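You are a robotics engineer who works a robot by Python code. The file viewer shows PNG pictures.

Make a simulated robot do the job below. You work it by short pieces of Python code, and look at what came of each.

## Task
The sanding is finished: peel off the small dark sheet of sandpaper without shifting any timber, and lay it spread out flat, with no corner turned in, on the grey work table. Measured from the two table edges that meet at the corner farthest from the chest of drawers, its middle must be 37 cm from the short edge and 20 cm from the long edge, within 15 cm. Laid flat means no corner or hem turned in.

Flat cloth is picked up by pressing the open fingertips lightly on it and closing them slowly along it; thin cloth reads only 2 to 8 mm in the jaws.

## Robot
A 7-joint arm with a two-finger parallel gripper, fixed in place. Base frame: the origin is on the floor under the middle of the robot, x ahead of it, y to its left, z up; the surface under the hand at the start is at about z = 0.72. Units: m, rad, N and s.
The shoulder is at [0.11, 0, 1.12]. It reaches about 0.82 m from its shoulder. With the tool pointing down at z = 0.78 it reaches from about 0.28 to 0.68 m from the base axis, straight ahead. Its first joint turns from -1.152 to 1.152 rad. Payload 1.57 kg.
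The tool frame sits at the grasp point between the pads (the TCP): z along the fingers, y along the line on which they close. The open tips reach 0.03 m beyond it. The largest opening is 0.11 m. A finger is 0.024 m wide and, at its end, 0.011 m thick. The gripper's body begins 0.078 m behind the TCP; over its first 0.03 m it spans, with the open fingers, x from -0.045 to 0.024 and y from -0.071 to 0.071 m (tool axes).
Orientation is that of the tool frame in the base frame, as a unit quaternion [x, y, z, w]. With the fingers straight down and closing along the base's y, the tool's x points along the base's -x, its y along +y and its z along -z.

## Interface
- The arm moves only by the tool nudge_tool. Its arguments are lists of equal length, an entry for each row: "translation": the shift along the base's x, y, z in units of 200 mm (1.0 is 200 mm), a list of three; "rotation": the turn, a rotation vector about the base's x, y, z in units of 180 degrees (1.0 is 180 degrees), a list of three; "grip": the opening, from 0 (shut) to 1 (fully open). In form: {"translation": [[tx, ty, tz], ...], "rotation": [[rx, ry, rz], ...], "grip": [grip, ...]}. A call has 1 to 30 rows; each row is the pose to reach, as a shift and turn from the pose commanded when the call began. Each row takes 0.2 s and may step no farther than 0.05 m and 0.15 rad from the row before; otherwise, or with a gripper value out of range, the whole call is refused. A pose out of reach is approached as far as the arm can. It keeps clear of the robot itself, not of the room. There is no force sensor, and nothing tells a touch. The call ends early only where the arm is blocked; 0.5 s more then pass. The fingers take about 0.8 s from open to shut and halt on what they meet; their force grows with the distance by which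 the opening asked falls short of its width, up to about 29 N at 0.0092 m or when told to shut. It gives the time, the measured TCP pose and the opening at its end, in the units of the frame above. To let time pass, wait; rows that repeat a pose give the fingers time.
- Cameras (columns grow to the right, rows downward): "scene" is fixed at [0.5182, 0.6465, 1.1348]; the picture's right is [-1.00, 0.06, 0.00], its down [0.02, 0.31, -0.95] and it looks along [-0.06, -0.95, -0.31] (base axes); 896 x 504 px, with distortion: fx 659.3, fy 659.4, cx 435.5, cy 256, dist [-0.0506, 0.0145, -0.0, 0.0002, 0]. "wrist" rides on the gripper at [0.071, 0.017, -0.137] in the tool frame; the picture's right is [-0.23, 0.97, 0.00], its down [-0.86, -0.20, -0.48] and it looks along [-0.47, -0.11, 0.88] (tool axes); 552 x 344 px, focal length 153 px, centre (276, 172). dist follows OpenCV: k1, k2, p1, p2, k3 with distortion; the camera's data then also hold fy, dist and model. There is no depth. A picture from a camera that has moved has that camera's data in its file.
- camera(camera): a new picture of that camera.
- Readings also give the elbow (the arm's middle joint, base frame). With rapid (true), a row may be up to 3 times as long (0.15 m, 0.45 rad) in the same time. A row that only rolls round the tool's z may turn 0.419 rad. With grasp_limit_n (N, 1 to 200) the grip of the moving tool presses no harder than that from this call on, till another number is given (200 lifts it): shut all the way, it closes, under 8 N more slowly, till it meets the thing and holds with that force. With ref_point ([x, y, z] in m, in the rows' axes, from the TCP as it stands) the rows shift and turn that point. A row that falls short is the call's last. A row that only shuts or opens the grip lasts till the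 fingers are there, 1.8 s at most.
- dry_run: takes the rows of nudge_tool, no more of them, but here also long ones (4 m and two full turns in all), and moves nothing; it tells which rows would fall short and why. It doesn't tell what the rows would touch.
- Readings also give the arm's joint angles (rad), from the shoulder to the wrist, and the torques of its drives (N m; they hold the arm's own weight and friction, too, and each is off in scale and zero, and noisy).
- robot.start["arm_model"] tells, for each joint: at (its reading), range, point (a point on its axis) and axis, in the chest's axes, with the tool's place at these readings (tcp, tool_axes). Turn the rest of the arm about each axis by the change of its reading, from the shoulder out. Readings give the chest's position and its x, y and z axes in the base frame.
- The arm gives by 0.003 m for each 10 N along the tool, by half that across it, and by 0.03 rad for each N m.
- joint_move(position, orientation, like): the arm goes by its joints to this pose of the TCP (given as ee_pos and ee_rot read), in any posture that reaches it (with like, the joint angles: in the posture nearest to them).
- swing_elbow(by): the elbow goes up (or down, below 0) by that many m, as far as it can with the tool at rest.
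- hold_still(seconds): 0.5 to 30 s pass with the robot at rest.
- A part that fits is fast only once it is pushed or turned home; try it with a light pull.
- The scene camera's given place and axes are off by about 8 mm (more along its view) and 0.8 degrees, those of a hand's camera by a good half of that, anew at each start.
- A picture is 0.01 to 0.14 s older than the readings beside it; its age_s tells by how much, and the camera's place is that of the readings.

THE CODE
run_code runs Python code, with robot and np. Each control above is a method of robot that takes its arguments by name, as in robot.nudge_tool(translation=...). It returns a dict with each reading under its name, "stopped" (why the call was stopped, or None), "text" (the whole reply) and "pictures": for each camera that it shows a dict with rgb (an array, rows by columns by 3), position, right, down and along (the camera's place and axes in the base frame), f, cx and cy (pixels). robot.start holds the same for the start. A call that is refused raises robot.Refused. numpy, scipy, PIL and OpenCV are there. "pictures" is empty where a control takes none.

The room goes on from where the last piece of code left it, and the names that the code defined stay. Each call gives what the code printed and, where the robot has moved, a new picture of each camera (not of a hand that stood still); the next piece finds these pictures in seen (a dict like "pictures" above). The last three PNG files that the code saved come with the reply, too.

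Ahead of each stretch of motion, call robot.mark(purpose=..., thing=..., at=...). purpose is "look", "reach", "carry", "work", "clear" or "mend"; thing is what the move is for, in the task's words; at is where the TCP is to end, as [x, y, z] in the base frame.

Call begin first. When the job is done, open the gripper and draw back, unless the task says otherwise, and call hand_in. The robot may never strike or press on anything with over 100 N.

Request:
begin()

```text
The code runs in /workdir/runs/start0.
t: 0.0
ee_pos: [0.3735, 0.0039, 1.0768]
ee_rot: [0.0, 1.0, 0.001, 0.0]
finger_gap: 0.1101
joint angles: [-0.131, 0.093, 0.061, 2.192, -0.007, 0.859, 0.197]
joint torques: [0.15, -4.65, 0.04, -3.44, -0.43, 0.15, 0.04]
elbow: [0.1656, 0.01, 1.4513]
chest position: [0.1095, -0.0006, 1.1205]
chest axes: [[1.0, 0.0004, 0.0], [-0.0004, 1.0, 0.0], [0.0, 0.0, 1.0]]
at 0 s; pictures: scene, wrist
```

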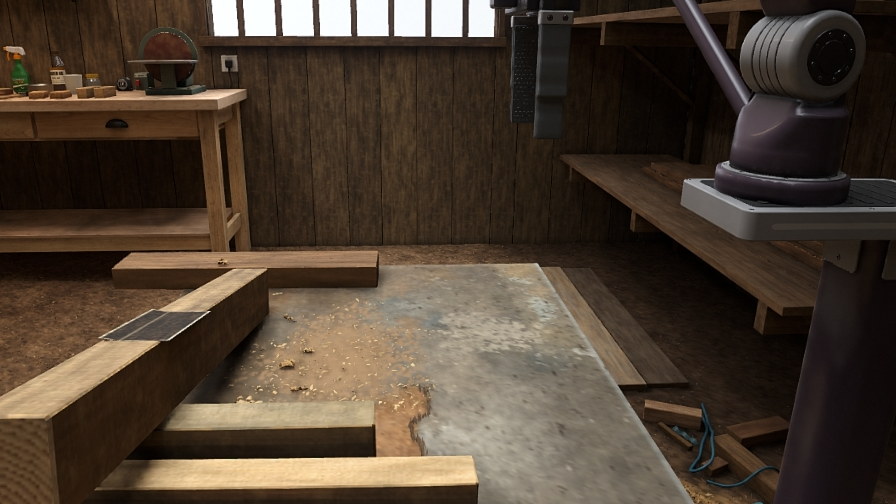

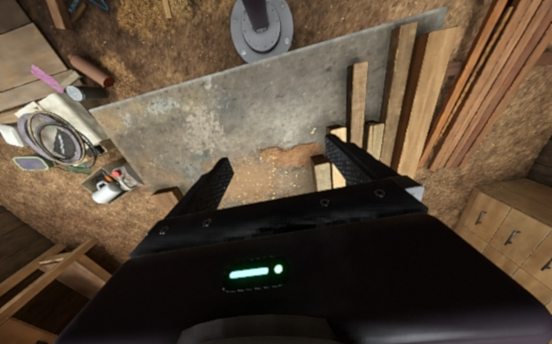

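```python
import numpy as np, cv2
from PIL import Image
print(robot.start.keys())
for k,v in robot.start.items():
    if k not in('pictures','text'): print(k,v)
for c,p in robot.start['pictures'].items():
    print(c,{k:v for k,v in p.items() if k!='rgb'})
P=robot.start['pictures']
s=P['scene']['rgb']; w=P['wrist']['rgb']
Image.fromarray(s).resize((1792,1008),Image.LANCZOS).save('s.png')
Image.fromarray(w).resize((1656,1032),Image.LANCZOS).save('w.png')
Image.fromarray(s[280:370,70:250]).resize((1440,720),Image.BICUBIC).save('c.png')
```

```text
dict_keys(['stopped', 'text', 't', 'ee_pos', 'ee_rot', 'finger_gap', 'joint angles', 'joint torques', 'elbow', 'chest position', 'chest axes', 'pictures', 'arm_model'])
stopped None
t 0.0
ee_pos [0.3735, 0.0039, 1.0768]
ee_rot [0.0, 1.0, 0.001, 0.0]
finger_gap 0.1101
joint angles [-0.131, 0.093, 0.061, 2.192, -0.007, 0.859, 0.197]
joint torques [0.15, -4.65, 0.04, -3.44, -0.43, 0.15, 0.04]
elbow [0.1656, 0.01, 1.4513]
chest position [0.1095, -0.0006, 1.1205]
chest axes [[1.0, 0.0004, 0.0], [-0.0004, 1.0, 0.0], [0.0, 0.0, 1.0]]
arm_model {'at': [-0.1309, 0.0925, 0.06126, 2.19144, -0.0075, 0.85783, 0.19652], 'range': [[-1.11701, 1.11701], [-1.46608, 2.05949], [-2.56563, 2.56563], [0.03491, 2.56563], [-2.86234, 2.86234], [-2.00713, 2.00713], [-3.00197, 3.00197]], 'point': [[0.0, 0.0, -0.114], [0.0, 0.0, 0.0], [0.0092, 0.0012, 0.1005], [0.0571, 0.0092, 0.3325], [0.1323, 0.024, 0.3019], [0.2642, 0.003, 0.1935], [0.2642, 0.003, 0.1295]], 'axis': [[0.0, 0.0, -1.0], [-0.1306, 0.9914, 0.0], [0.0916, 0.0121, 0.9957], [-0.1907, 0.9816, 0.0057], [0.7418, 0.1479, -0.6541], [-0.1956, 0.9807, 0.0], [-0.0001, -0.0001, -1.0]], 'slides': [False, False, False, False, False, False, False], 'tcp': [0.2642, 0.003, -0.0435], 'tool_axes': [[-1.0, -0.0004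, 0.0001], [-0.0004, 1.0, -0.0001], [-0.0001, -0.0001, -1.0]]}
scene {'position': array([0.5182, 0.6465, 1.1348]), 'right': array([-0.9982,  0.0601,  0.    ]), 'down': array([ 0.0188,  0.312 , -0.9499]), 'along': array([-0.0571, -0.9482, -0.3125]), 'f': 659.3, 'cx': 435.5, 'cy': 256.0, 'fy': 659.4, 'dist': array([-0.0506,  0.0145, -0.    ,  0.0002,  0.    ]), 'model': 'radial', 'age_s': 0.035}
wrist {'position': array([0.3018, 0.0193, 1.2138]), 'right': array([ 2.271e-01,  9.739e-01, -6.000e-04]), 'down': array([ 0.8551, -0.199 ,  0.4787]), 'along': array([ 0.4661, -0.1092, -0.8779]), 'f': 153.3, 'cx': 276.0, 'cy': 172.0, 'age_s': 0.039}
at 0 s; pictures: s.png, w.png, c.png
```

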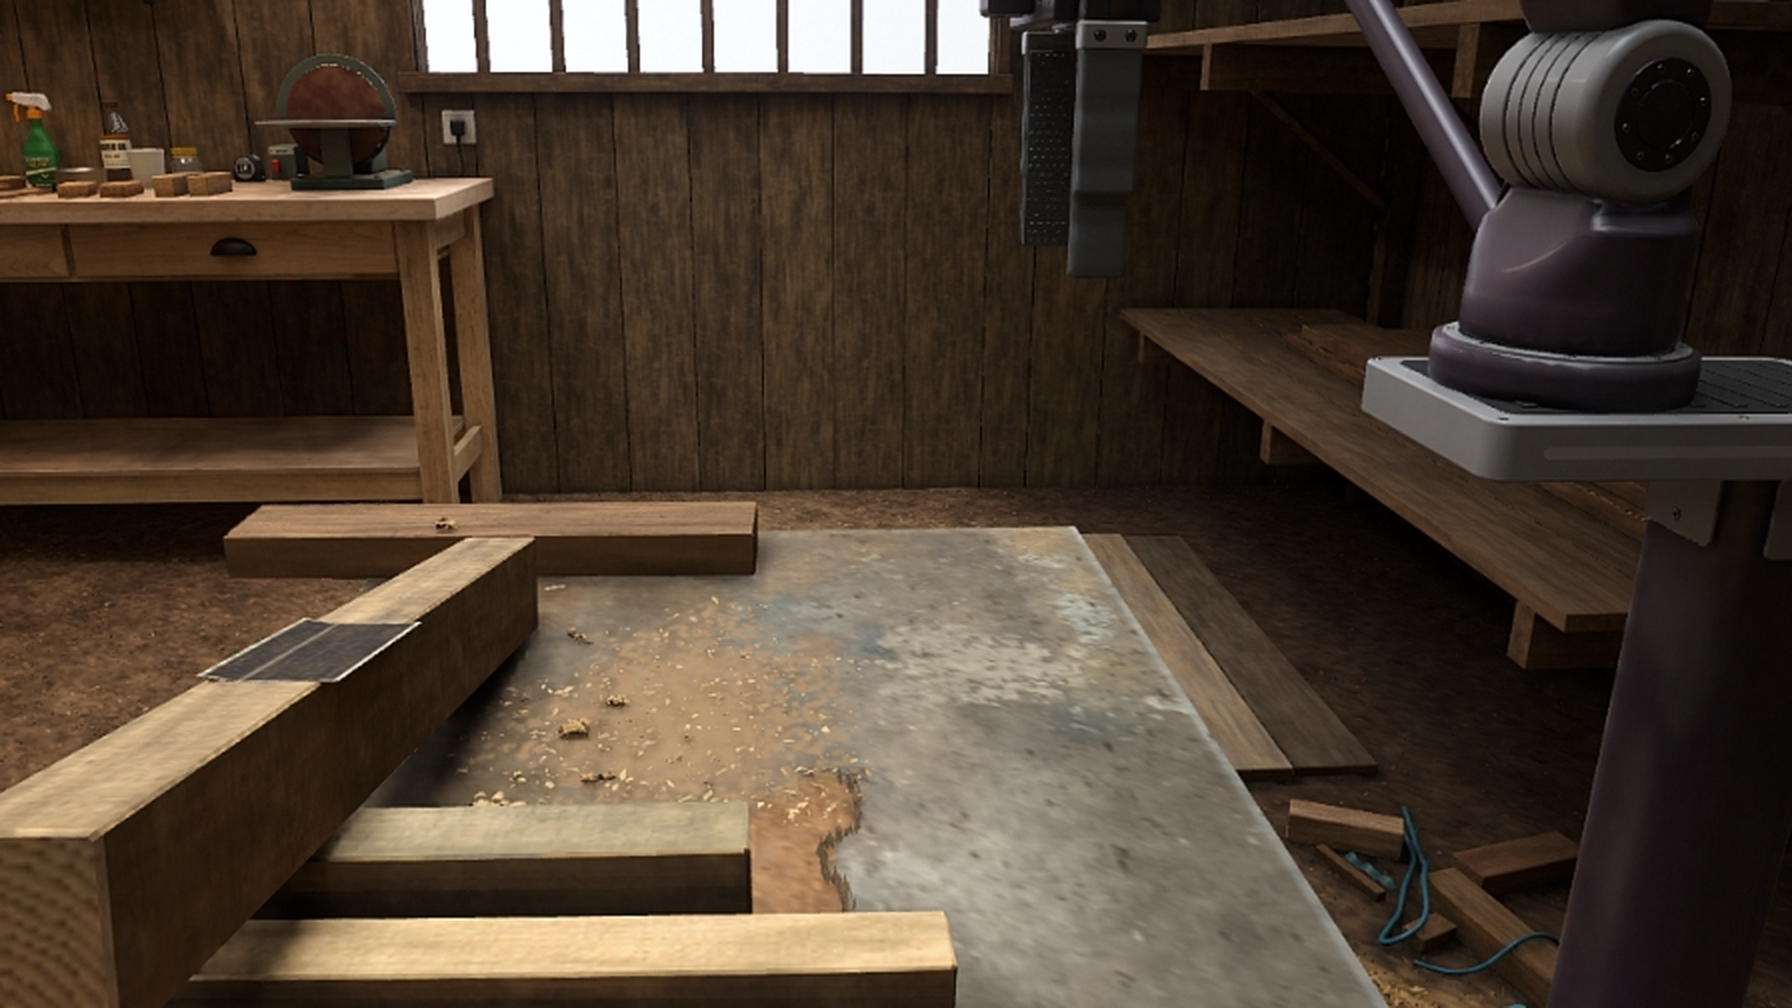

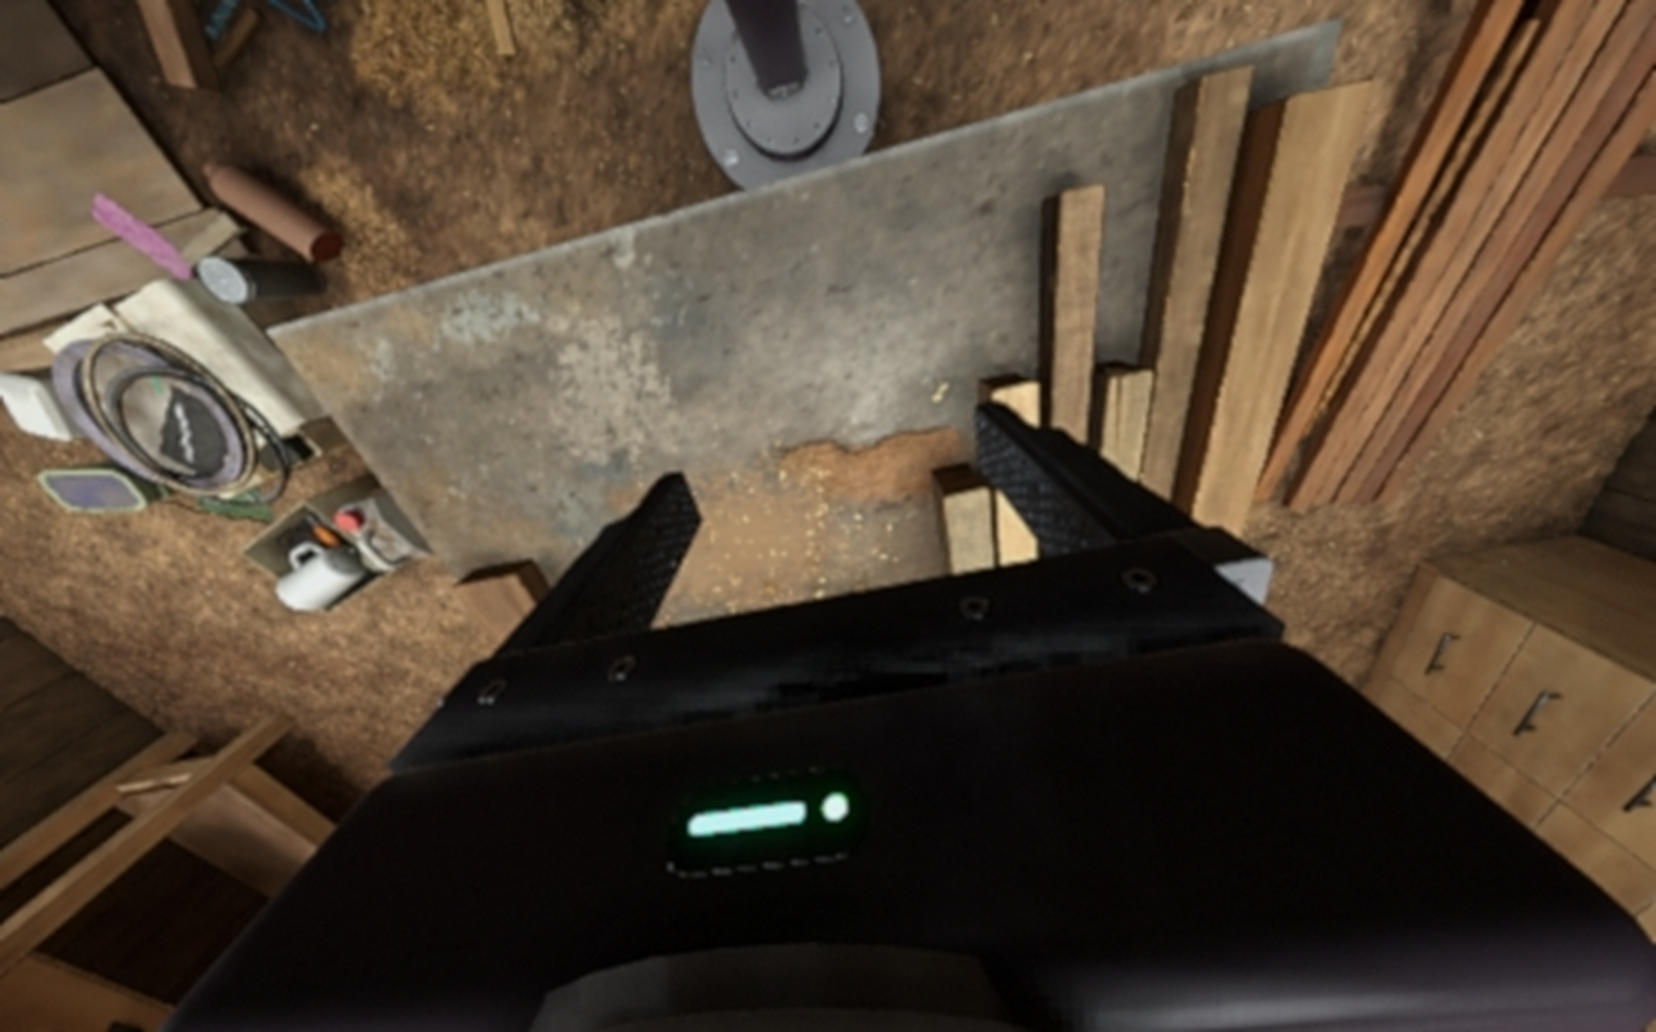

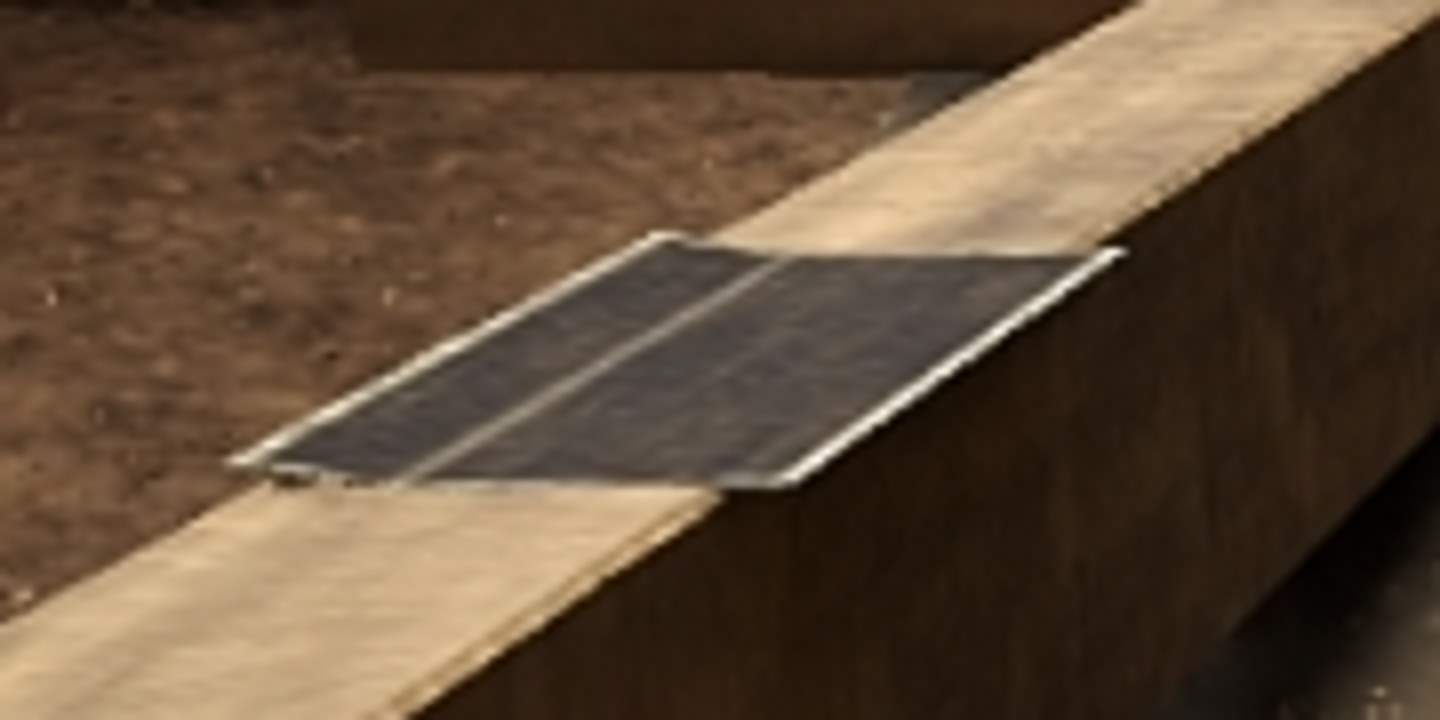

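```python
def ray(p,u,v):
    if 'dist' in p:
        K=np.array([[p['f'],0,p['cx']],[0,p.get('fy',p['f']),p['cy']],[0,0,1]])
        x,y=cv2.undistortPoints(np.array([[[u,v]]],float),K,np.array(p['dist']))[0,0]
    else:
        x,y=(u-p['cx'])/p['f'],(v-p['cy'])/p['f']
    d=x*np.array(p['right'])+y*np.array(p['down'])+np.array(p['along'])
    return np.array(p['position']),d/np.linalg.norm(d)
def onz(p,u,v,z):
    o,d=ray(p,u,v); return o+d*(z-o[2])/d[2]
def proj(p,X):
    X=np.atleast_2d(X)-p['position']
    c=np.stack([X@p['right'],X@p['down'],X@p['along']],1)
    x=c[:,0]/c[:,2];y=c[:,1]/c[:,2]
    if 'dist' in p:
        r2=x*x+y*y;k=1+p['dist'][0]*r2+p['dist'][1]*r2*r2;x=x*k;y=y*k
    return np.stack([p['cx']+p['f']*x,p['cy']+p['f']*y],1)
def tri(obs):
    A=np.zeros((3,3));b=np.zeros(3);R=[]
    for p,u,v in obs:
        o,d=ray(p,u,v);M=np.eye(3)-np.outer(d,d);A+=M;b+=M@o;R.append((o,M))
    X=np.linalg.solve(A,b);return X,[round(float(np.linalg.norm(M@(X-o))),4) for o,M in R]
np.set_printoptions(precision=4,suppress=True)
S0=P['scene'];W0=P['wrist']
print('corner',onz(S0,537,263.5,.72),onz(W0,268/3,330/3,.72),tri([(S0,537,263.5),(W0,268/3,330/3)]))
print('long edge',onz(S0,692,503,.72),onz(W0,1340/3,20/3,.72),onz(W0,750/3,190/3,.72))
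print('short edge',onz(S0,380,266,.72),onz(W0,450/3,570/3,.72))
print('far edge',onz(S0,185,290,.72),onz(S0,180,402,.72))
print('timber1 corner',tri([(S0,374,401),(W0,940/3,490/3)]),tri([(S0,374,424),(W0,990/3,485/3)]))
print('timber2 corner',tri([(S0,472,456),(W0,990/3,392/3)]),tri([(S0,478,484),(W0,1040/3,380/3)]))
for z in (.80,.83,.85,.87,.9):
    print(z,[onz(S0,70+u/8,280+v/8,z)[:2] for u,v in[(228,462),(660,232),(1128,250),(790,487)]])
    print('  timber top',[onz(S0,u/2,v/2,z)[:2] for u,v in[(462,538),(535,538),(100,836),(0,836)]])
print('timber bottom',onz(S0,537/2,627/2,.72),onz(S0,537/2,627/2,.76))
Image.fromarray(s[230:504,0:300]).resize((1500,1370),Image.BICUBIC).point(lambda v:int(255*(v/255)**0.6)).save('c.png')
```

```text
corner [ 0.2478 -0.5536  0.72  ] [ 0.2297 -0.5408  0.72  ] (array([ 0.2392, -0.5456,  0.72  ]), [0.0103, 0.0103])
long edge [0.2449 0.1499 0.72  ] [0.2298 0.4405 0.72  ] [ 0.2294 -0.0348  0.72  ]
short edge [ 0.5528 -0.557   0.72  ] [ 0.5302 -0.5417  0.72  ]
far edge [ 0.8919 -0.4483  0.72  ] [ 0.7852 -0.0663  0.72  ]
timber1 corner (array([0.5337, 0.0819, 0.7953]), [0.0119, 0.0119]) (array([0.534 , 0.1303, 0.8013]), [0.0098, 0.0098])
timber2 corner (array([0.4472, 0.1429, 0.7749]), [0.0079, 0.0079]) (array([0.4463, 0.1877, 0.7784]), [0.0088, 0.0088])
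0.8 [array([ 0.8767, -0.0823]), array([ 0.8422, -0.169 ]), array([ 0.7626, -0.1573]), array([ 0.7893, -0.0695])]
  timber top [array([ 0.7753, -0.3243]), array([ 0.7188, -0.321 ]), array([0.8483, 0.0954]), array([0.8962, 0.0936])]
0.83 [array([ 0.8446, -0.017 ]), array([ 0.8132, -0.0959]), array([ 0.7407, -0.0852]), array([ 0.765 , -0.0054])]
  timber top [array([ 0.7523, -0.2374]), array([ 0.7008, -0.2343]), array([0.8187, 0.1448]), array([0.8623, 0.1431])]
0.85 [array([0.8232, 0.0265]), array([ 0.7938, -0.0472]), array([ 0.7261, -0.0372]), array([0.7488, 0.0374])]
  timber top [array([ 0.7369, -0.1794]), array([ 0.6888, -0.1765]), array([0.799 , 0.1777]), array([0.8397, 0.1762])]
0.87 [array([0.8018, 0.0701]), array([0.7745, 0.0015]), array([0.7115, 0.0108]), array([0.7326, 0.0802])]
  timber top [array([ 0.7216, -0.1214]), array([ 0.6769, -0.1187]), array([0.7793, 0.2106]), array([0.8172, 0.2092])]
0.9 [array([0.7696, 0.1354]), array([0.7454, 0.0746]), array([0.6896, 0.0828]), array([0.7083, 0.1443])]
  timber top [array([ 0.6985, -0.0344]), array([ 0.6589, -0.032 ]), array([0.7497, 0.26  ]), array([0.7833, 0.2587])]
timber bottom [ 0.7261 -0.335   0.72  ] [ 0.7061 -0.2404  0.76  ]
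at 0 s; pictures: c.png
```

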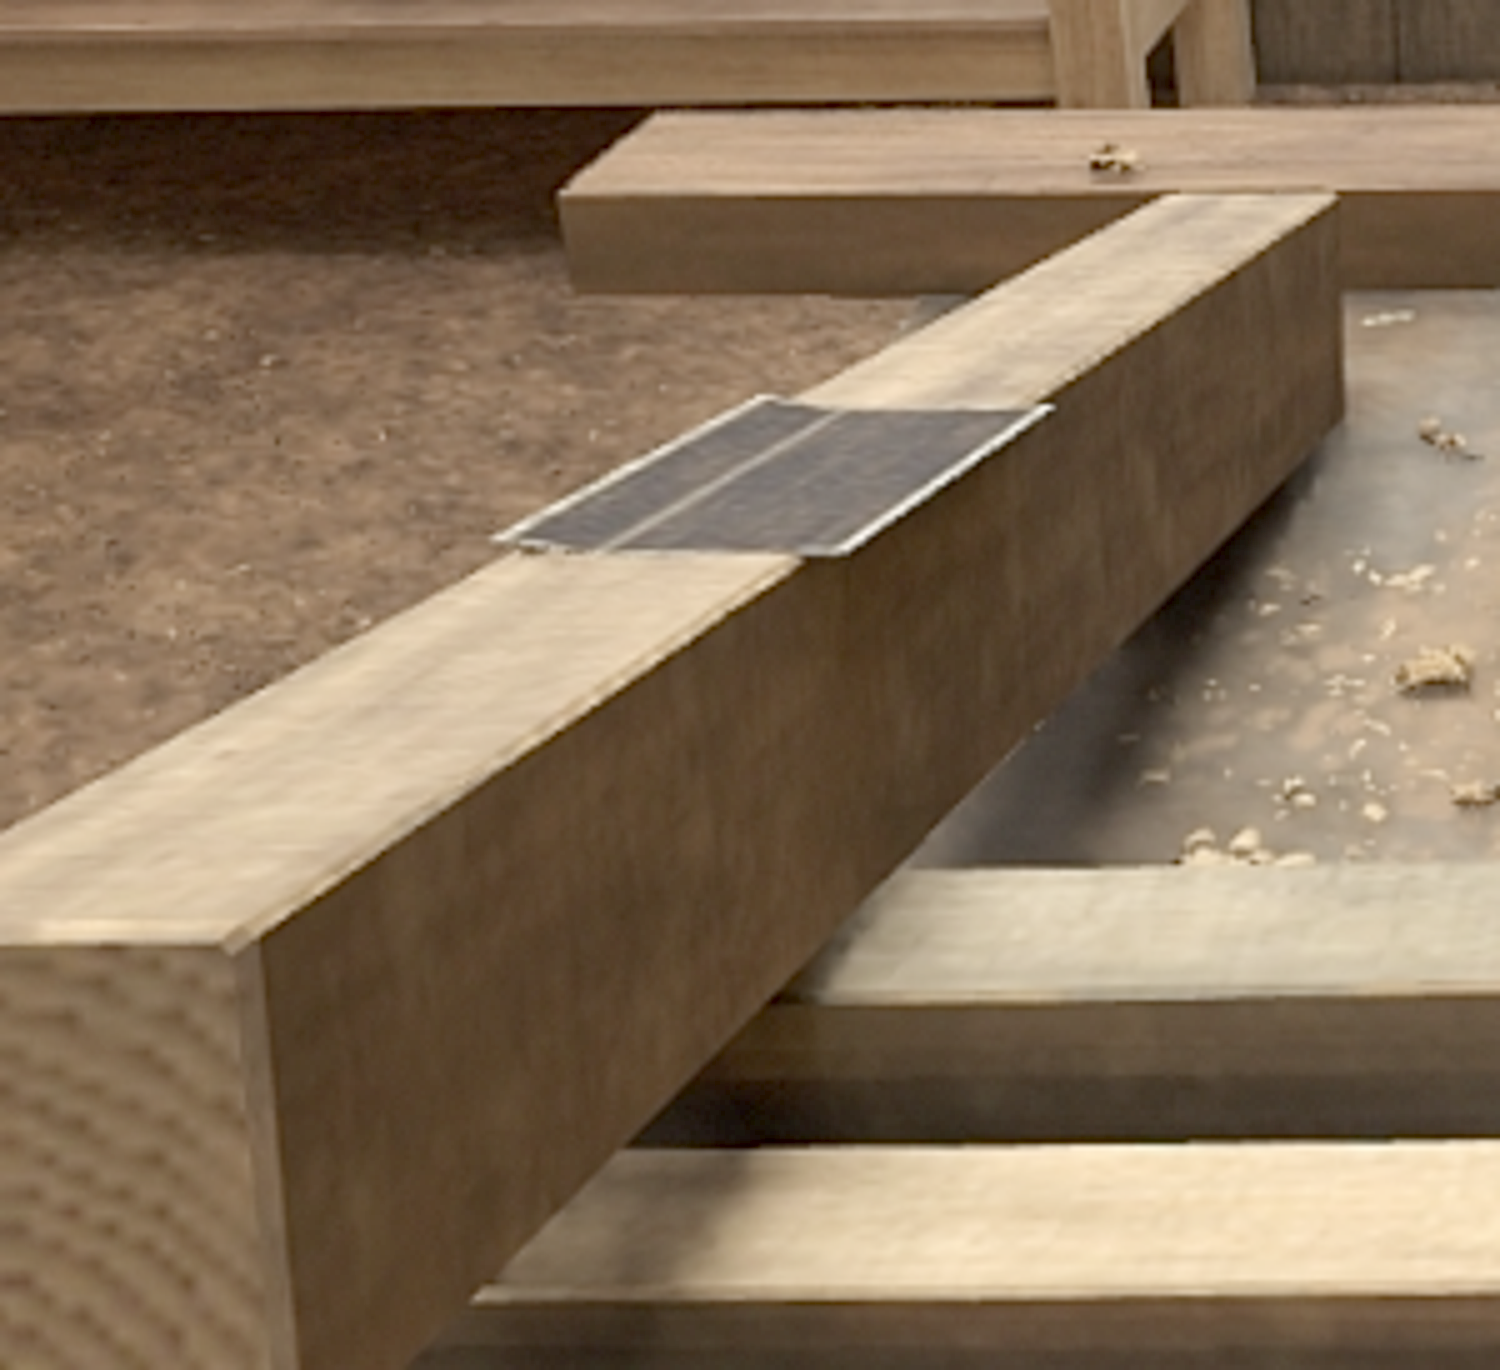

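```python
def E(u,v): return ((u+.5)/5-.5,230+(v+.5)/5-.5)
def plane(p,a,b):
    n=np.cross(ray(p,*a)[1],ray(p,*b)[1]);return n/np.linalg.norm(n)
N=np.array([plane(S0,E(1170,195),E(0,833)),plane(S0,E(1337,197),E(262,940)),plane(S0,E(1343,420),E(420,1355))])
d=np.linalg.svd(N)[2][-1];print('dir',d,N@d)
for z in (.72,.74,.76,.77,.78,.79,.8):
    print(z,'end bottom',onz(S0,*E(1343,420),z),'cross',onz(S0,*E(780,995),z),'cross2',onz(S0,*E(475,1300),z))
# timber1 end
for z in (.72,):
    print(onz(S0,376,457,z),onz(S0,378,287,z))
Image.fromarray(s[380:504,300:520]).resize((1320,744),Image.BICUBIC).point(lambda v:int(255*(v/255)**0.6)).save('c.png')
Image.fromarray(w[100:200,280:420]).resize((1400,1000),Image.BICUBIC).point(lambda v:int(255*(v/255)**0.7)).save('w.png')
```

```text
dir [-0.0138 -0.9809 -0.1942] [ 0.0008 -0.0013  0.0005]
0.72 end bottom [ 0.7266 -0.3346  0.72  ] cross [ 0.7953 -0.0088  0.72  ] cross2 [0.8192 0.0976 0.72  ]
0.74 end bottom [ 0.7165 -0.2873  0.74  ] cross [0.7819 0.0228 0.74  ] cross2 [0.8047 0.124  0.74  ]
0.76 end bottom [ 0.7065 -0.24    0.76  ] cross [0.7686 0.0544 0.76  ] cross2 [0.7902 0.1505 0.76  ]
0.77 end bottom [ 0.7014 -0.2164  0.77  ] cross [0.7619 0.0702 0.77  ] cross2 [0.7829 0.1637 0.77  ]
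0.78 end bottom [ 0.6964 -0.1927  0.78  ] cross [0.7552 0.086  0.78  ] cross2 [0.7757 0.177  0.78  ]
0.79 end bottom [ 0.6914 -0.1691  0.79  ] cross [0.7485 0.1018 0.79  ] cross2 [0.7684 0.1902 0.79  ]
0.8 end bottom [ 0.6864 -0.1454  0.8   ] cross [0.7419 0.1176 0.8   ] cross2 [0.7612 0.2034 0.8   ]
[0.5452 0.0568 0.72  ] [ 0.5541 -0.4437  0.72  ]
at 0 s; pictures: c.png, w.png
```

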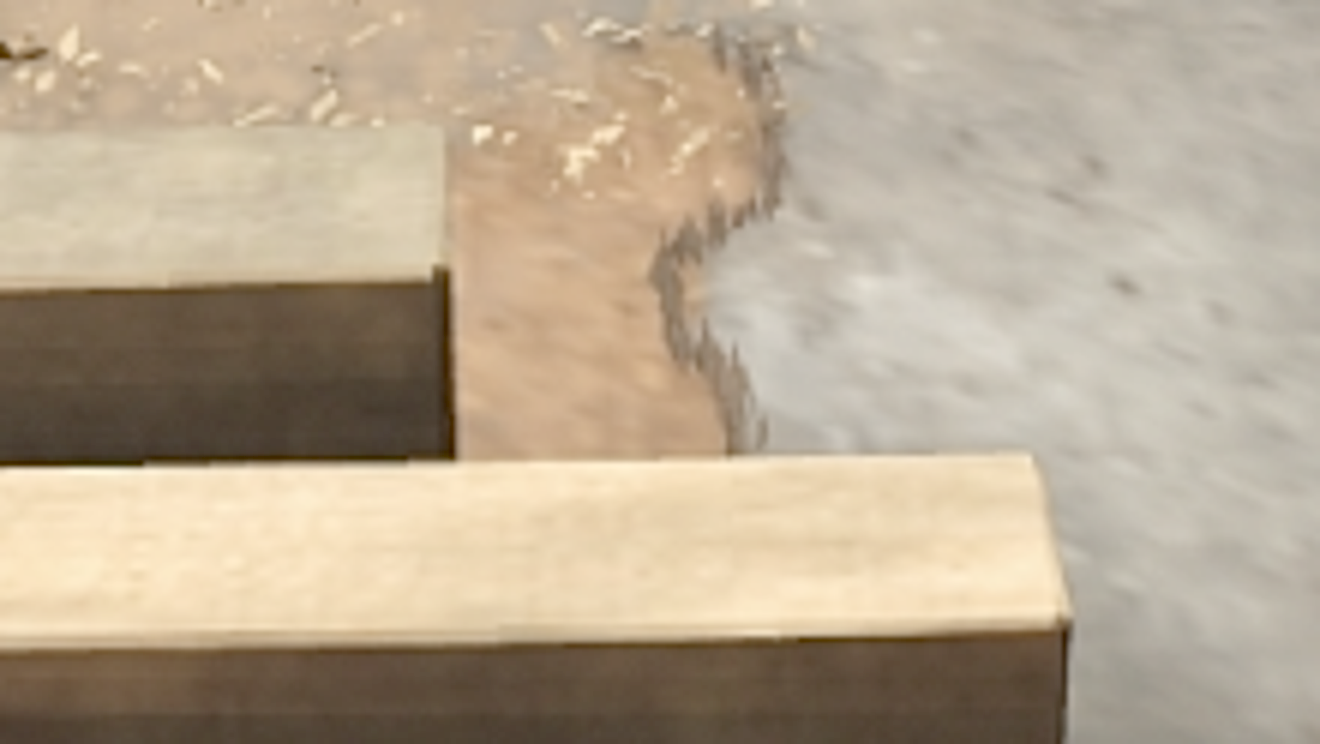

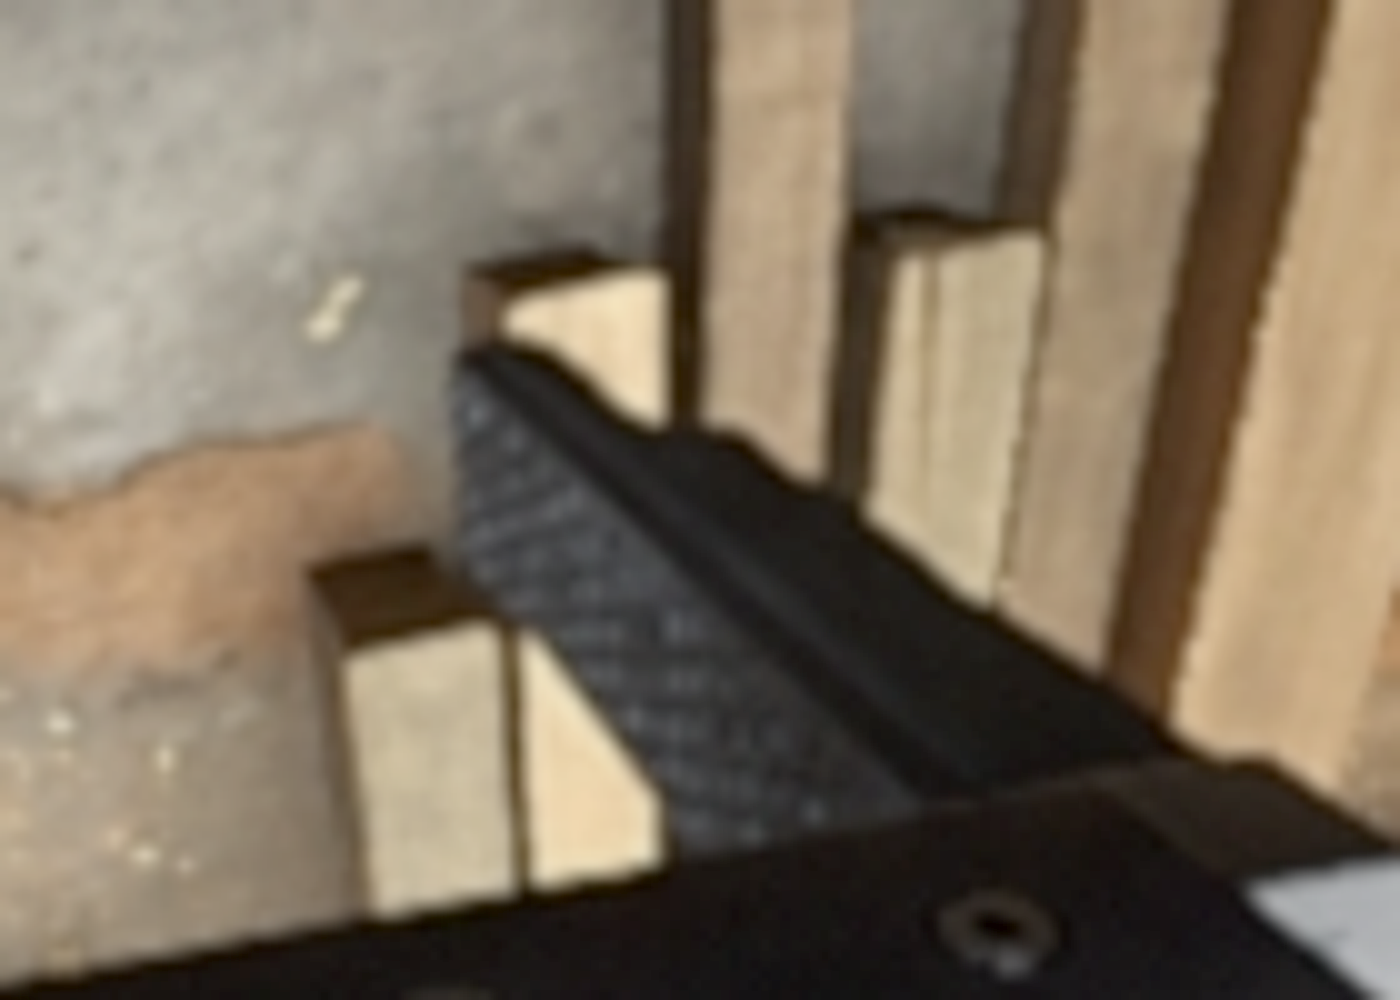

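```python
from scipy.spatial.transform import Rotation as Rot, Slerp
def onplane(p,u,v,X0,n):
    o,dd=ray(p,u,v);return o+dd*((X0-o)@n)/(dd@n)
a=-d; side=np.cross(a,[0,0,1]);side/=np.linalg.norm(side); nt=np.cross(side,a)
print(a,side,nt)
B=onz(S0,*E(1343,420),.72)
T=onplane(S0,*E(1337,197),B,side);print('top end',T,(T-B)@nt,(T-B)@a)
T2=onplane(S0,*E(1170,195),T,nt);print(T2,(T2-T)@side)
print('hi end',onplane(S0,*E(262,940),T,nt))
sc=[(70+(u+.5)/8-.5,280+(v+.5)/8-.5) for u,v in[(228,462),(660,232),(1128,250),(790,487)]]
C=np.array([onplane(S0,u,v,T,nt) for u,v in sc]);print(C,C.mean(0));print((C-T)@side,(C-T)@a)
R0=Rot.from_quat(robot.start['ee_rot']);p0=np.array(robot.start['ee_pos'])
for tilt in (0,10,20,30,45,70,90):
  for pos in ([.745,.03,.89],[.745,.03,.95]):
    R=Rot.from_euler('y',-tilt,degrees=True)
    r=robot.dry_run(translation=[list((np.array(pos)-p0)/.2)],rotation=[list(R.as_rotvec()/np.pi)],grip=[1])
    print(tilt,pos,r['text'])
```

```text
[0.0138 0.9809 0.1942] [ 0.9999 -0.0141  0.    ] [-0.0027 -0.1942  0.981 ]
top end [ 0.7263 -0.3533  0.7888] 0.0711627815394366 -0.004974212248653123
[ 0.7817 -0.3642  0.7868] 0.05553850164149411
hi end [0.7338 0.2844 0.9151]
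[[ 0.7976  0.0792  0.8746]
 [ 0.796  -0.0515  0.8488]
 [ 0.7253 -0.0332  0.8522]
 [ 0.727   0.0957  0.8777]] [0.7615 0.0225 0.8633]
[ 0.0652  0.0654 -0.0055 -0.0056] [0.4419 0.3086 0.3263 0.4577]
0 [0.745, 0.03, 0.89] would fall short: row 1 (row 1: the arm is stretched; short by 0.055 m and 0.0 rad; no clear posture reaches the last pose from here; it does with the tool turned by [0.0, -0.524, 0.0] rad about the base axes)
0 [0.745, 0.03, 0.95] would fall short: row 1 (row 1: the arm is stretched; short by 0.058 m and 0.0 rad; no clear posture reaches the last pose from here; it does with the tool turned by [0.0, -0.524, 0.0] rad about the base axes)
10 [0.745, 0.03, 0.89] would fall short: row 1 (row 1: the arm is stretched; short by 0.009 m and 0.0 rad; no clear posture reaches the last pose from here; it does with the tool turned by [0.0, -0.262, 0.0] rad about the base axes)
10 [0.745, 0.03, 0.95] would fall short: row 1 (row 1: the arm is stretched; short by 0.011 m and 0.0 rad; no clear posture reaches the last pose from here; it does with the tool turned by [0.0, -0.262, 0.0] rad about the base axes)
20 [0.745, 0.03, 0.89] every row is in reach
20 [0.745, 0.03, 0.95] every row is in reach
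30 [0.745, 0.03, 0.89] every row is in reach
30 [0.745, 0.03, 0.95] every row is in reach
45 [0.745, 0.03, 0.89] every row is in reach
45 [0.745, 0.03, 0.95] every row is in reach
70 [0.745, 0.03, 0.89] every row is in reach
70 [0.745, 0.03, 0.95] every row is in reach
90 [0.745, 0.03, 0.89] every row is in reach
90 [0.745, 0.03, 0.95] every row is in reach
at 0 s; pictures: scene, wrist
```

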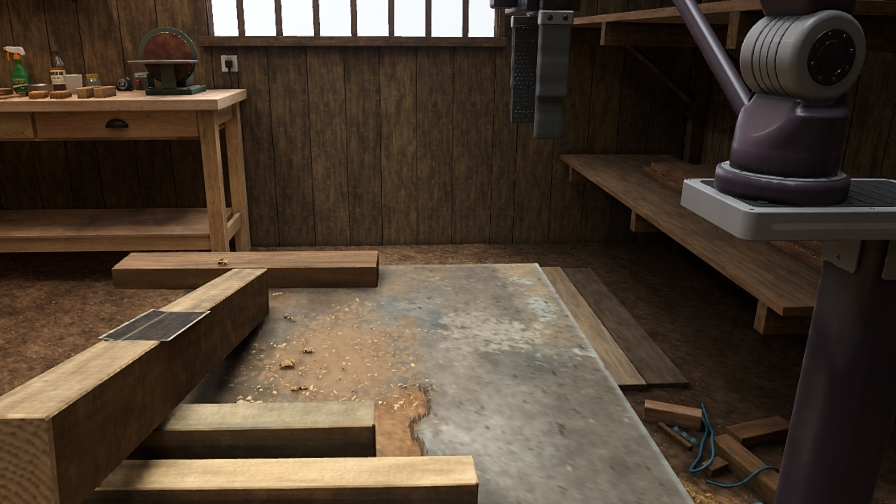

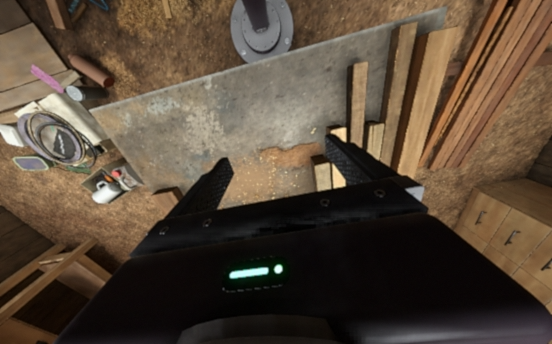

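```python
cmd={'p':p0.copy(),'R':R0,'g':1.0}
def toolR(yax,n,tilt):
    yax=yax/np.linalg.norm(yax); s_=np.cross(yax,n); s_/=np.linalg.norm(s_); n=np.cross(s_,yax)
    t=np.radians(tilt); z=-n*np.cos(t)+s_*np.sin(t); x=np.cross(yax,z)
    return Rot.from_matrix(np.stack([x,yax,z],1))
def rows(poses):
    return dict(translation=[[float(v) for v in (p-cmd['p'])/.2] for p,R,g in poses],
        rotation=[[float(v) for v in (R*cmd['R'].inv()).as_rotvec()/np.pi] for p,R,g in poses],grip=[float(g) for p,R,g in poses])
def line(p,R=None,g=None,n=10,ease=True):
    R=cmd['R'] if R is None else R; g=cmd['g'] if g is None else g
    rv=(R*cmd['R'].inv()).as_rotvec(); out=[]
    for i in range(1,n+1):
        s_=i/n
        if ease: s_=s_*s_*(3-2*s_)
        out.append((cmd['p']+(np.array(p)-cmd['p'])*s_,Rot.from_rotvec(rv*s_)*cmd['R'],cmd['g']+(g-cmd['g'])*s_))
    return out
log=[]
def go(poses,**k):
    r=robot.nudge_tool(**rows(poses),**k)
    cmd['p'],cmd['R'],cmd['g']=poses[-1][0].copy(),poses[-1][1],poses[-1][2]
    log.append(r)
    print('stop',r['stopped'],'pos',r['ee_pos'],'err',np.array(r['ee_pos'])-cmd['p'],'rerr',(Rot.from_quat(r['ee_rot'])*cmd['R'].inv()).as_rotvec(),'gap',r['finger_gap'],'\n  tq',r['joint torques'],'q',r['joint angles'])
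    return r
Rg=toolR(a,nt,18); zt=Rg.as_matrix()[:,2]
tip=np.array([.757,.03,.865])
for tl in (12,15,18):
    Rx=toolR(a,nt,tl)
    print(tl,robot.dry_run(**rows([(tip-.03*Rx.as_matrix()[:,2]+[.01,0,0],Rx,.64)]))['text'])
pre=tip-.12*zt
print(pre,robot.dry_run(**rows(line(pre,Rg,.64,12)))['text'])
```

```text
12 would fall short: row 1 (row 1: the arm is stretched; short by 0.02 m and 0.017 rad; no clear posture reaches the last pose from here; it does with the tool turned by [0.0, -0.262, -0.052] rad about the base axes)
15 every row is in reach
18 every row is in reach
[0.7196 0.0084 0.977 ] every row is in reach
at 0 s; pictures: scene, wrist
```

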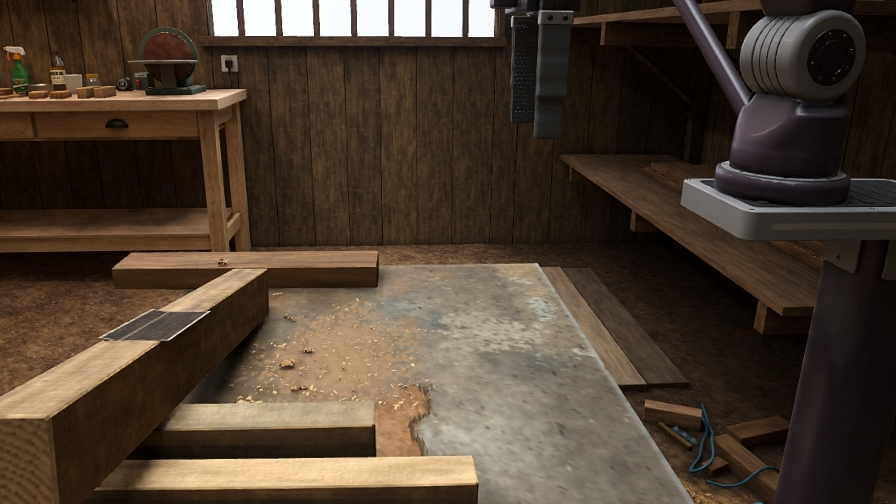

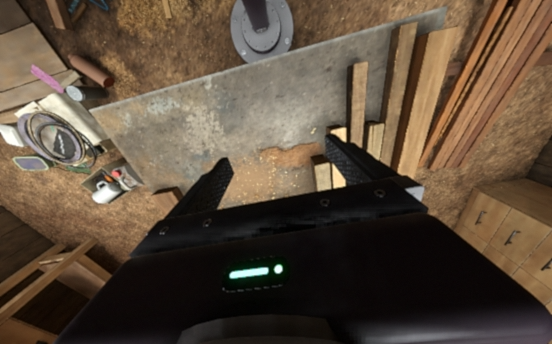

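```python
robot.mark(purpose='reach',thing='small dark sheet of sandpaper',at=[float(v) for v in tip-.03*zt])
r1=go(line(pre,Rg,.64,13))
print(r1['pictures'].keys())
S1=robot.camera(camera='scene')['pictures']['scene'];W1=robot.camera(camera='wrist')['pictures']['wrist']
def crop(p,box,k,name,gam=.7,pts=None):
    x0,y0,x1,y1=box
    im=cv2.resize(p['rgb'][y0:y1,x0:x1],None,fx=k,fy=k,interpolation=cv2.INTER_CUBIC)
    im=(255*(im/255.)**gam).astype(np.uint8)
    if pts is not None:
        for u,v in proj(p,pts): cv2.circle(im,(int(round((u-x0+.5)*k-.5)),int(round((v-y0+.5)*k-.5))),3,(255,0,0),-1)
    Image.fromarray(im).save(name)
crop(W1,(176,70,376,220),7,'w.png',pts=C)
crop(S1,(60,130,320,370),5,'s.png')
```

```text
stop None pos [0.7206, 0.0079, 0.9759] err [ 0.001  -0.0005 -0.0011] rerr [-0.0048  0.0006  0.0017] gap 0.0701 
  tq [0.03, -13.59, 0.54, -3.86, -0.26, -0.3, 0.04] q [0.058, 1.019, 0.201, 0.956, 0.003, 0.852, 0.059]
dict_keys([])
at 3 s; pictures: scene, wrist, w.png, s.png
```

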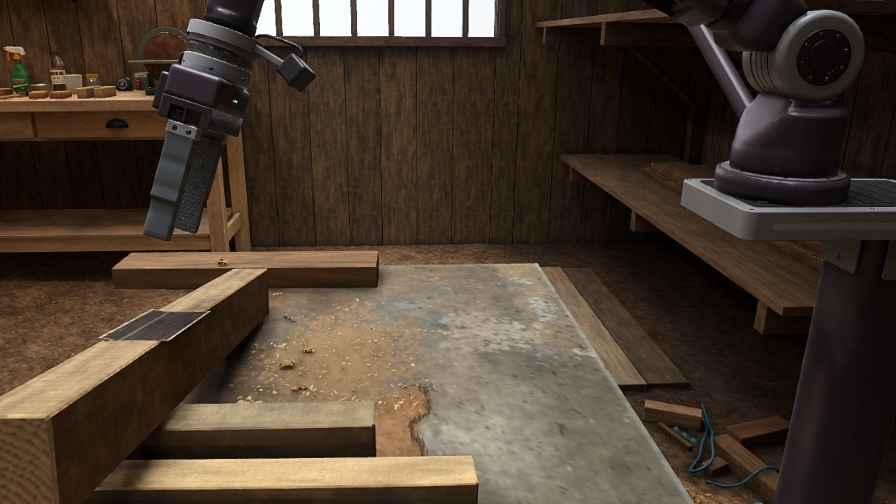

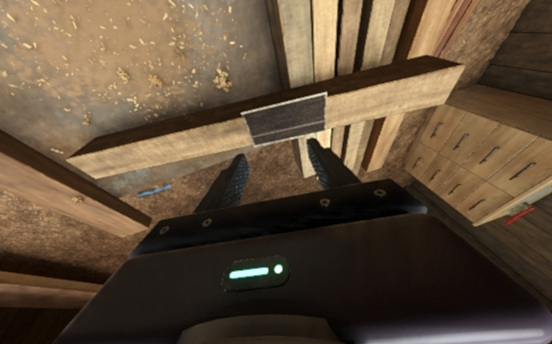

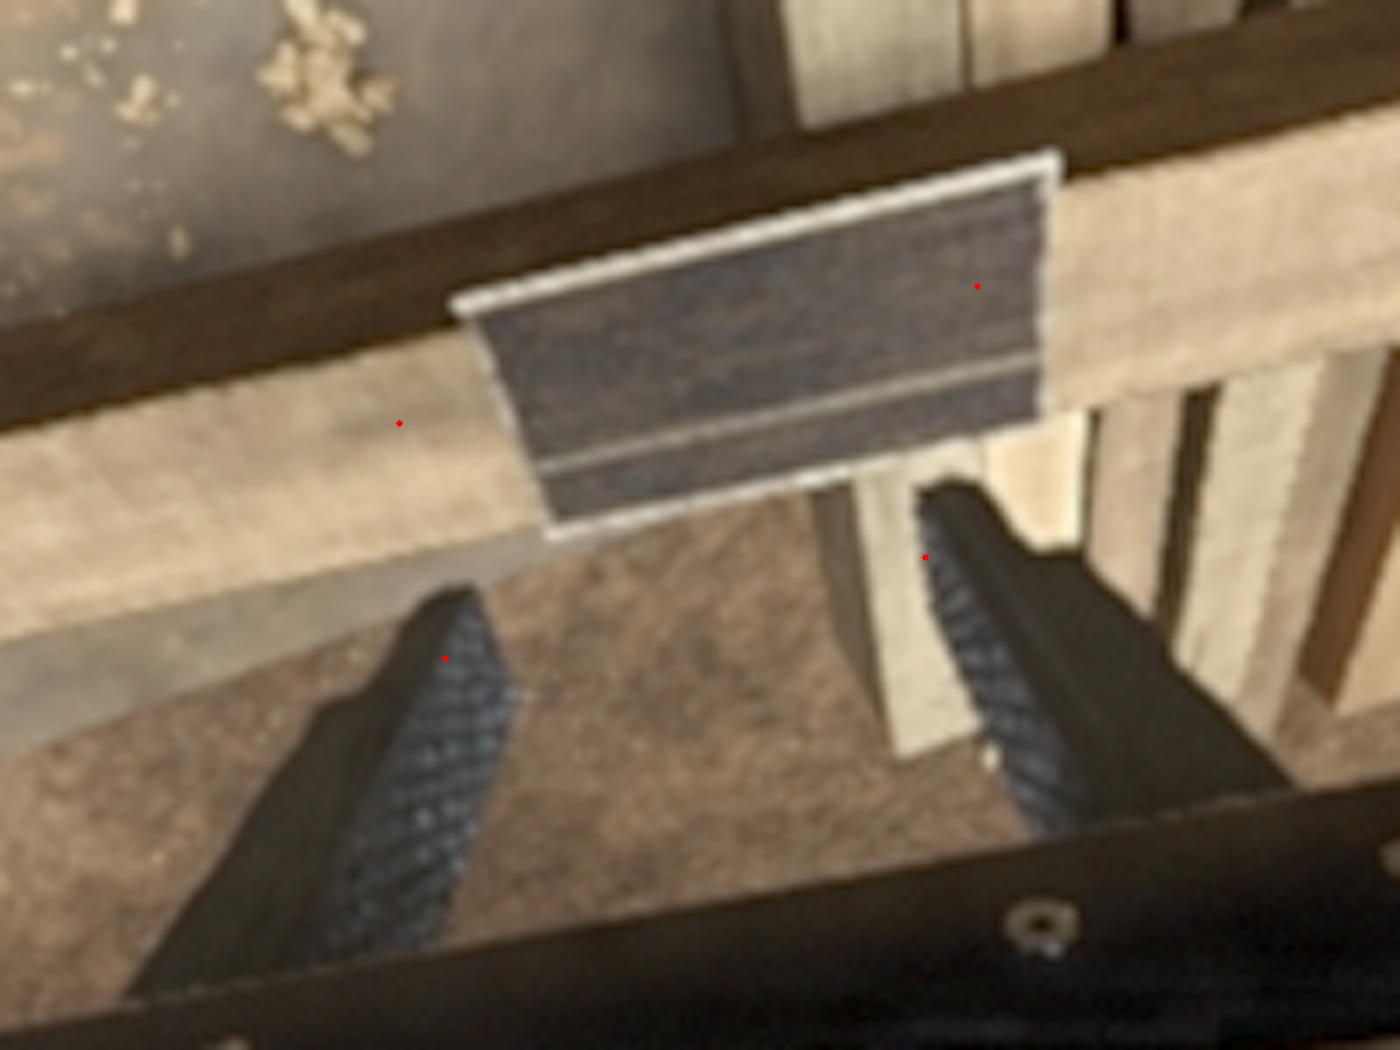

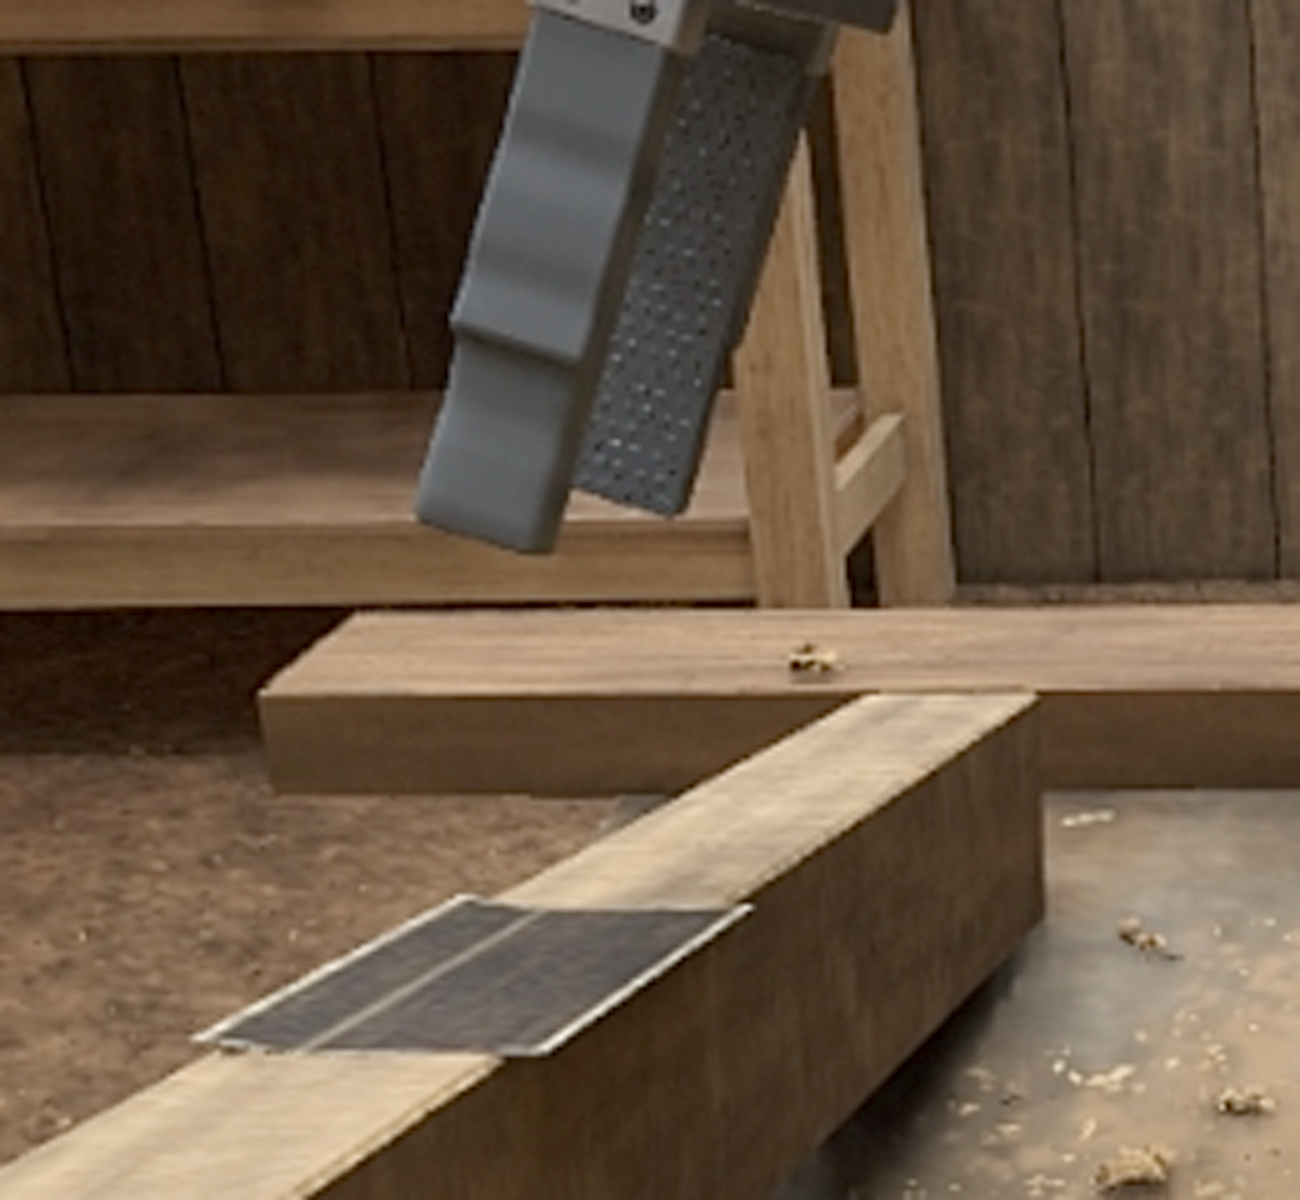

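```python
def F(box,k):
    return lambda u,v:(box[0]+(u+.5)/k-.5,box[1]+(v+.5)/k-.5)
fw=F((176,70),7);fs=F((60,130),5)
wc=[fw(1045,428),fw(548,541),fw(450,300),fw(1062,148)]
for (u,v),(u2,v2) in zip(sc,wc): print(tri([(S1,u,v),(W1,u2,v2)]))
def T2B(r,X): return np.array(r['ee_pos'])+Rot.from_quat(r['ee_rot']).apply(X)
g=.035
print(proj(S1,T2B(r1,[[-.012,g+.011,.03],[.012,g+.011,.03],[.012,-g,.03]])),fs(417,519),fs(540,553),fs(680,517))
print(proj(W1,T2B(r1,[[.012,-g,.03],[-.012,-g,.03],[.012,g,.03]])),fw(470,585),fw(520,695),fw(918,490))
crop(W1,(0,0,276,220),6,'w.png')
crop(W1,(276,0,552,220),6,'w2.png')
crop(S1,(180,240,460,440),6,'s.png')
```

```text
(array([0.7746, 0.1116, 0.8844]), [0.0087, 0.0087])
(array([ 0.7727, -0.0111,  0.8611]), [0.0083, 0.0083])
(array([ 0.7097, -0.0102,  0.8591]), [0.0088, 0.0088])
(array([0.7116, 0.1152, 0.8833]), [0.0087, 0.0087])
[[153.9056 241.0495]
 [179.2562 248.6852]
 [205.4396 239.6899]] (143.0, 233.4) (167.6, 240.2) (195.6, 233.0)
[[244.329  155.6982]
 [250.5042 173.1201]
 [303.5316 142.6838]] (242.71428571428572, 153.14285714285714) (249.85714285714286, 168.85714285714286) (306.7142857142857, 139.57142857142856)
at 3 s; pictures: w.png, w2.png, s.png
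```

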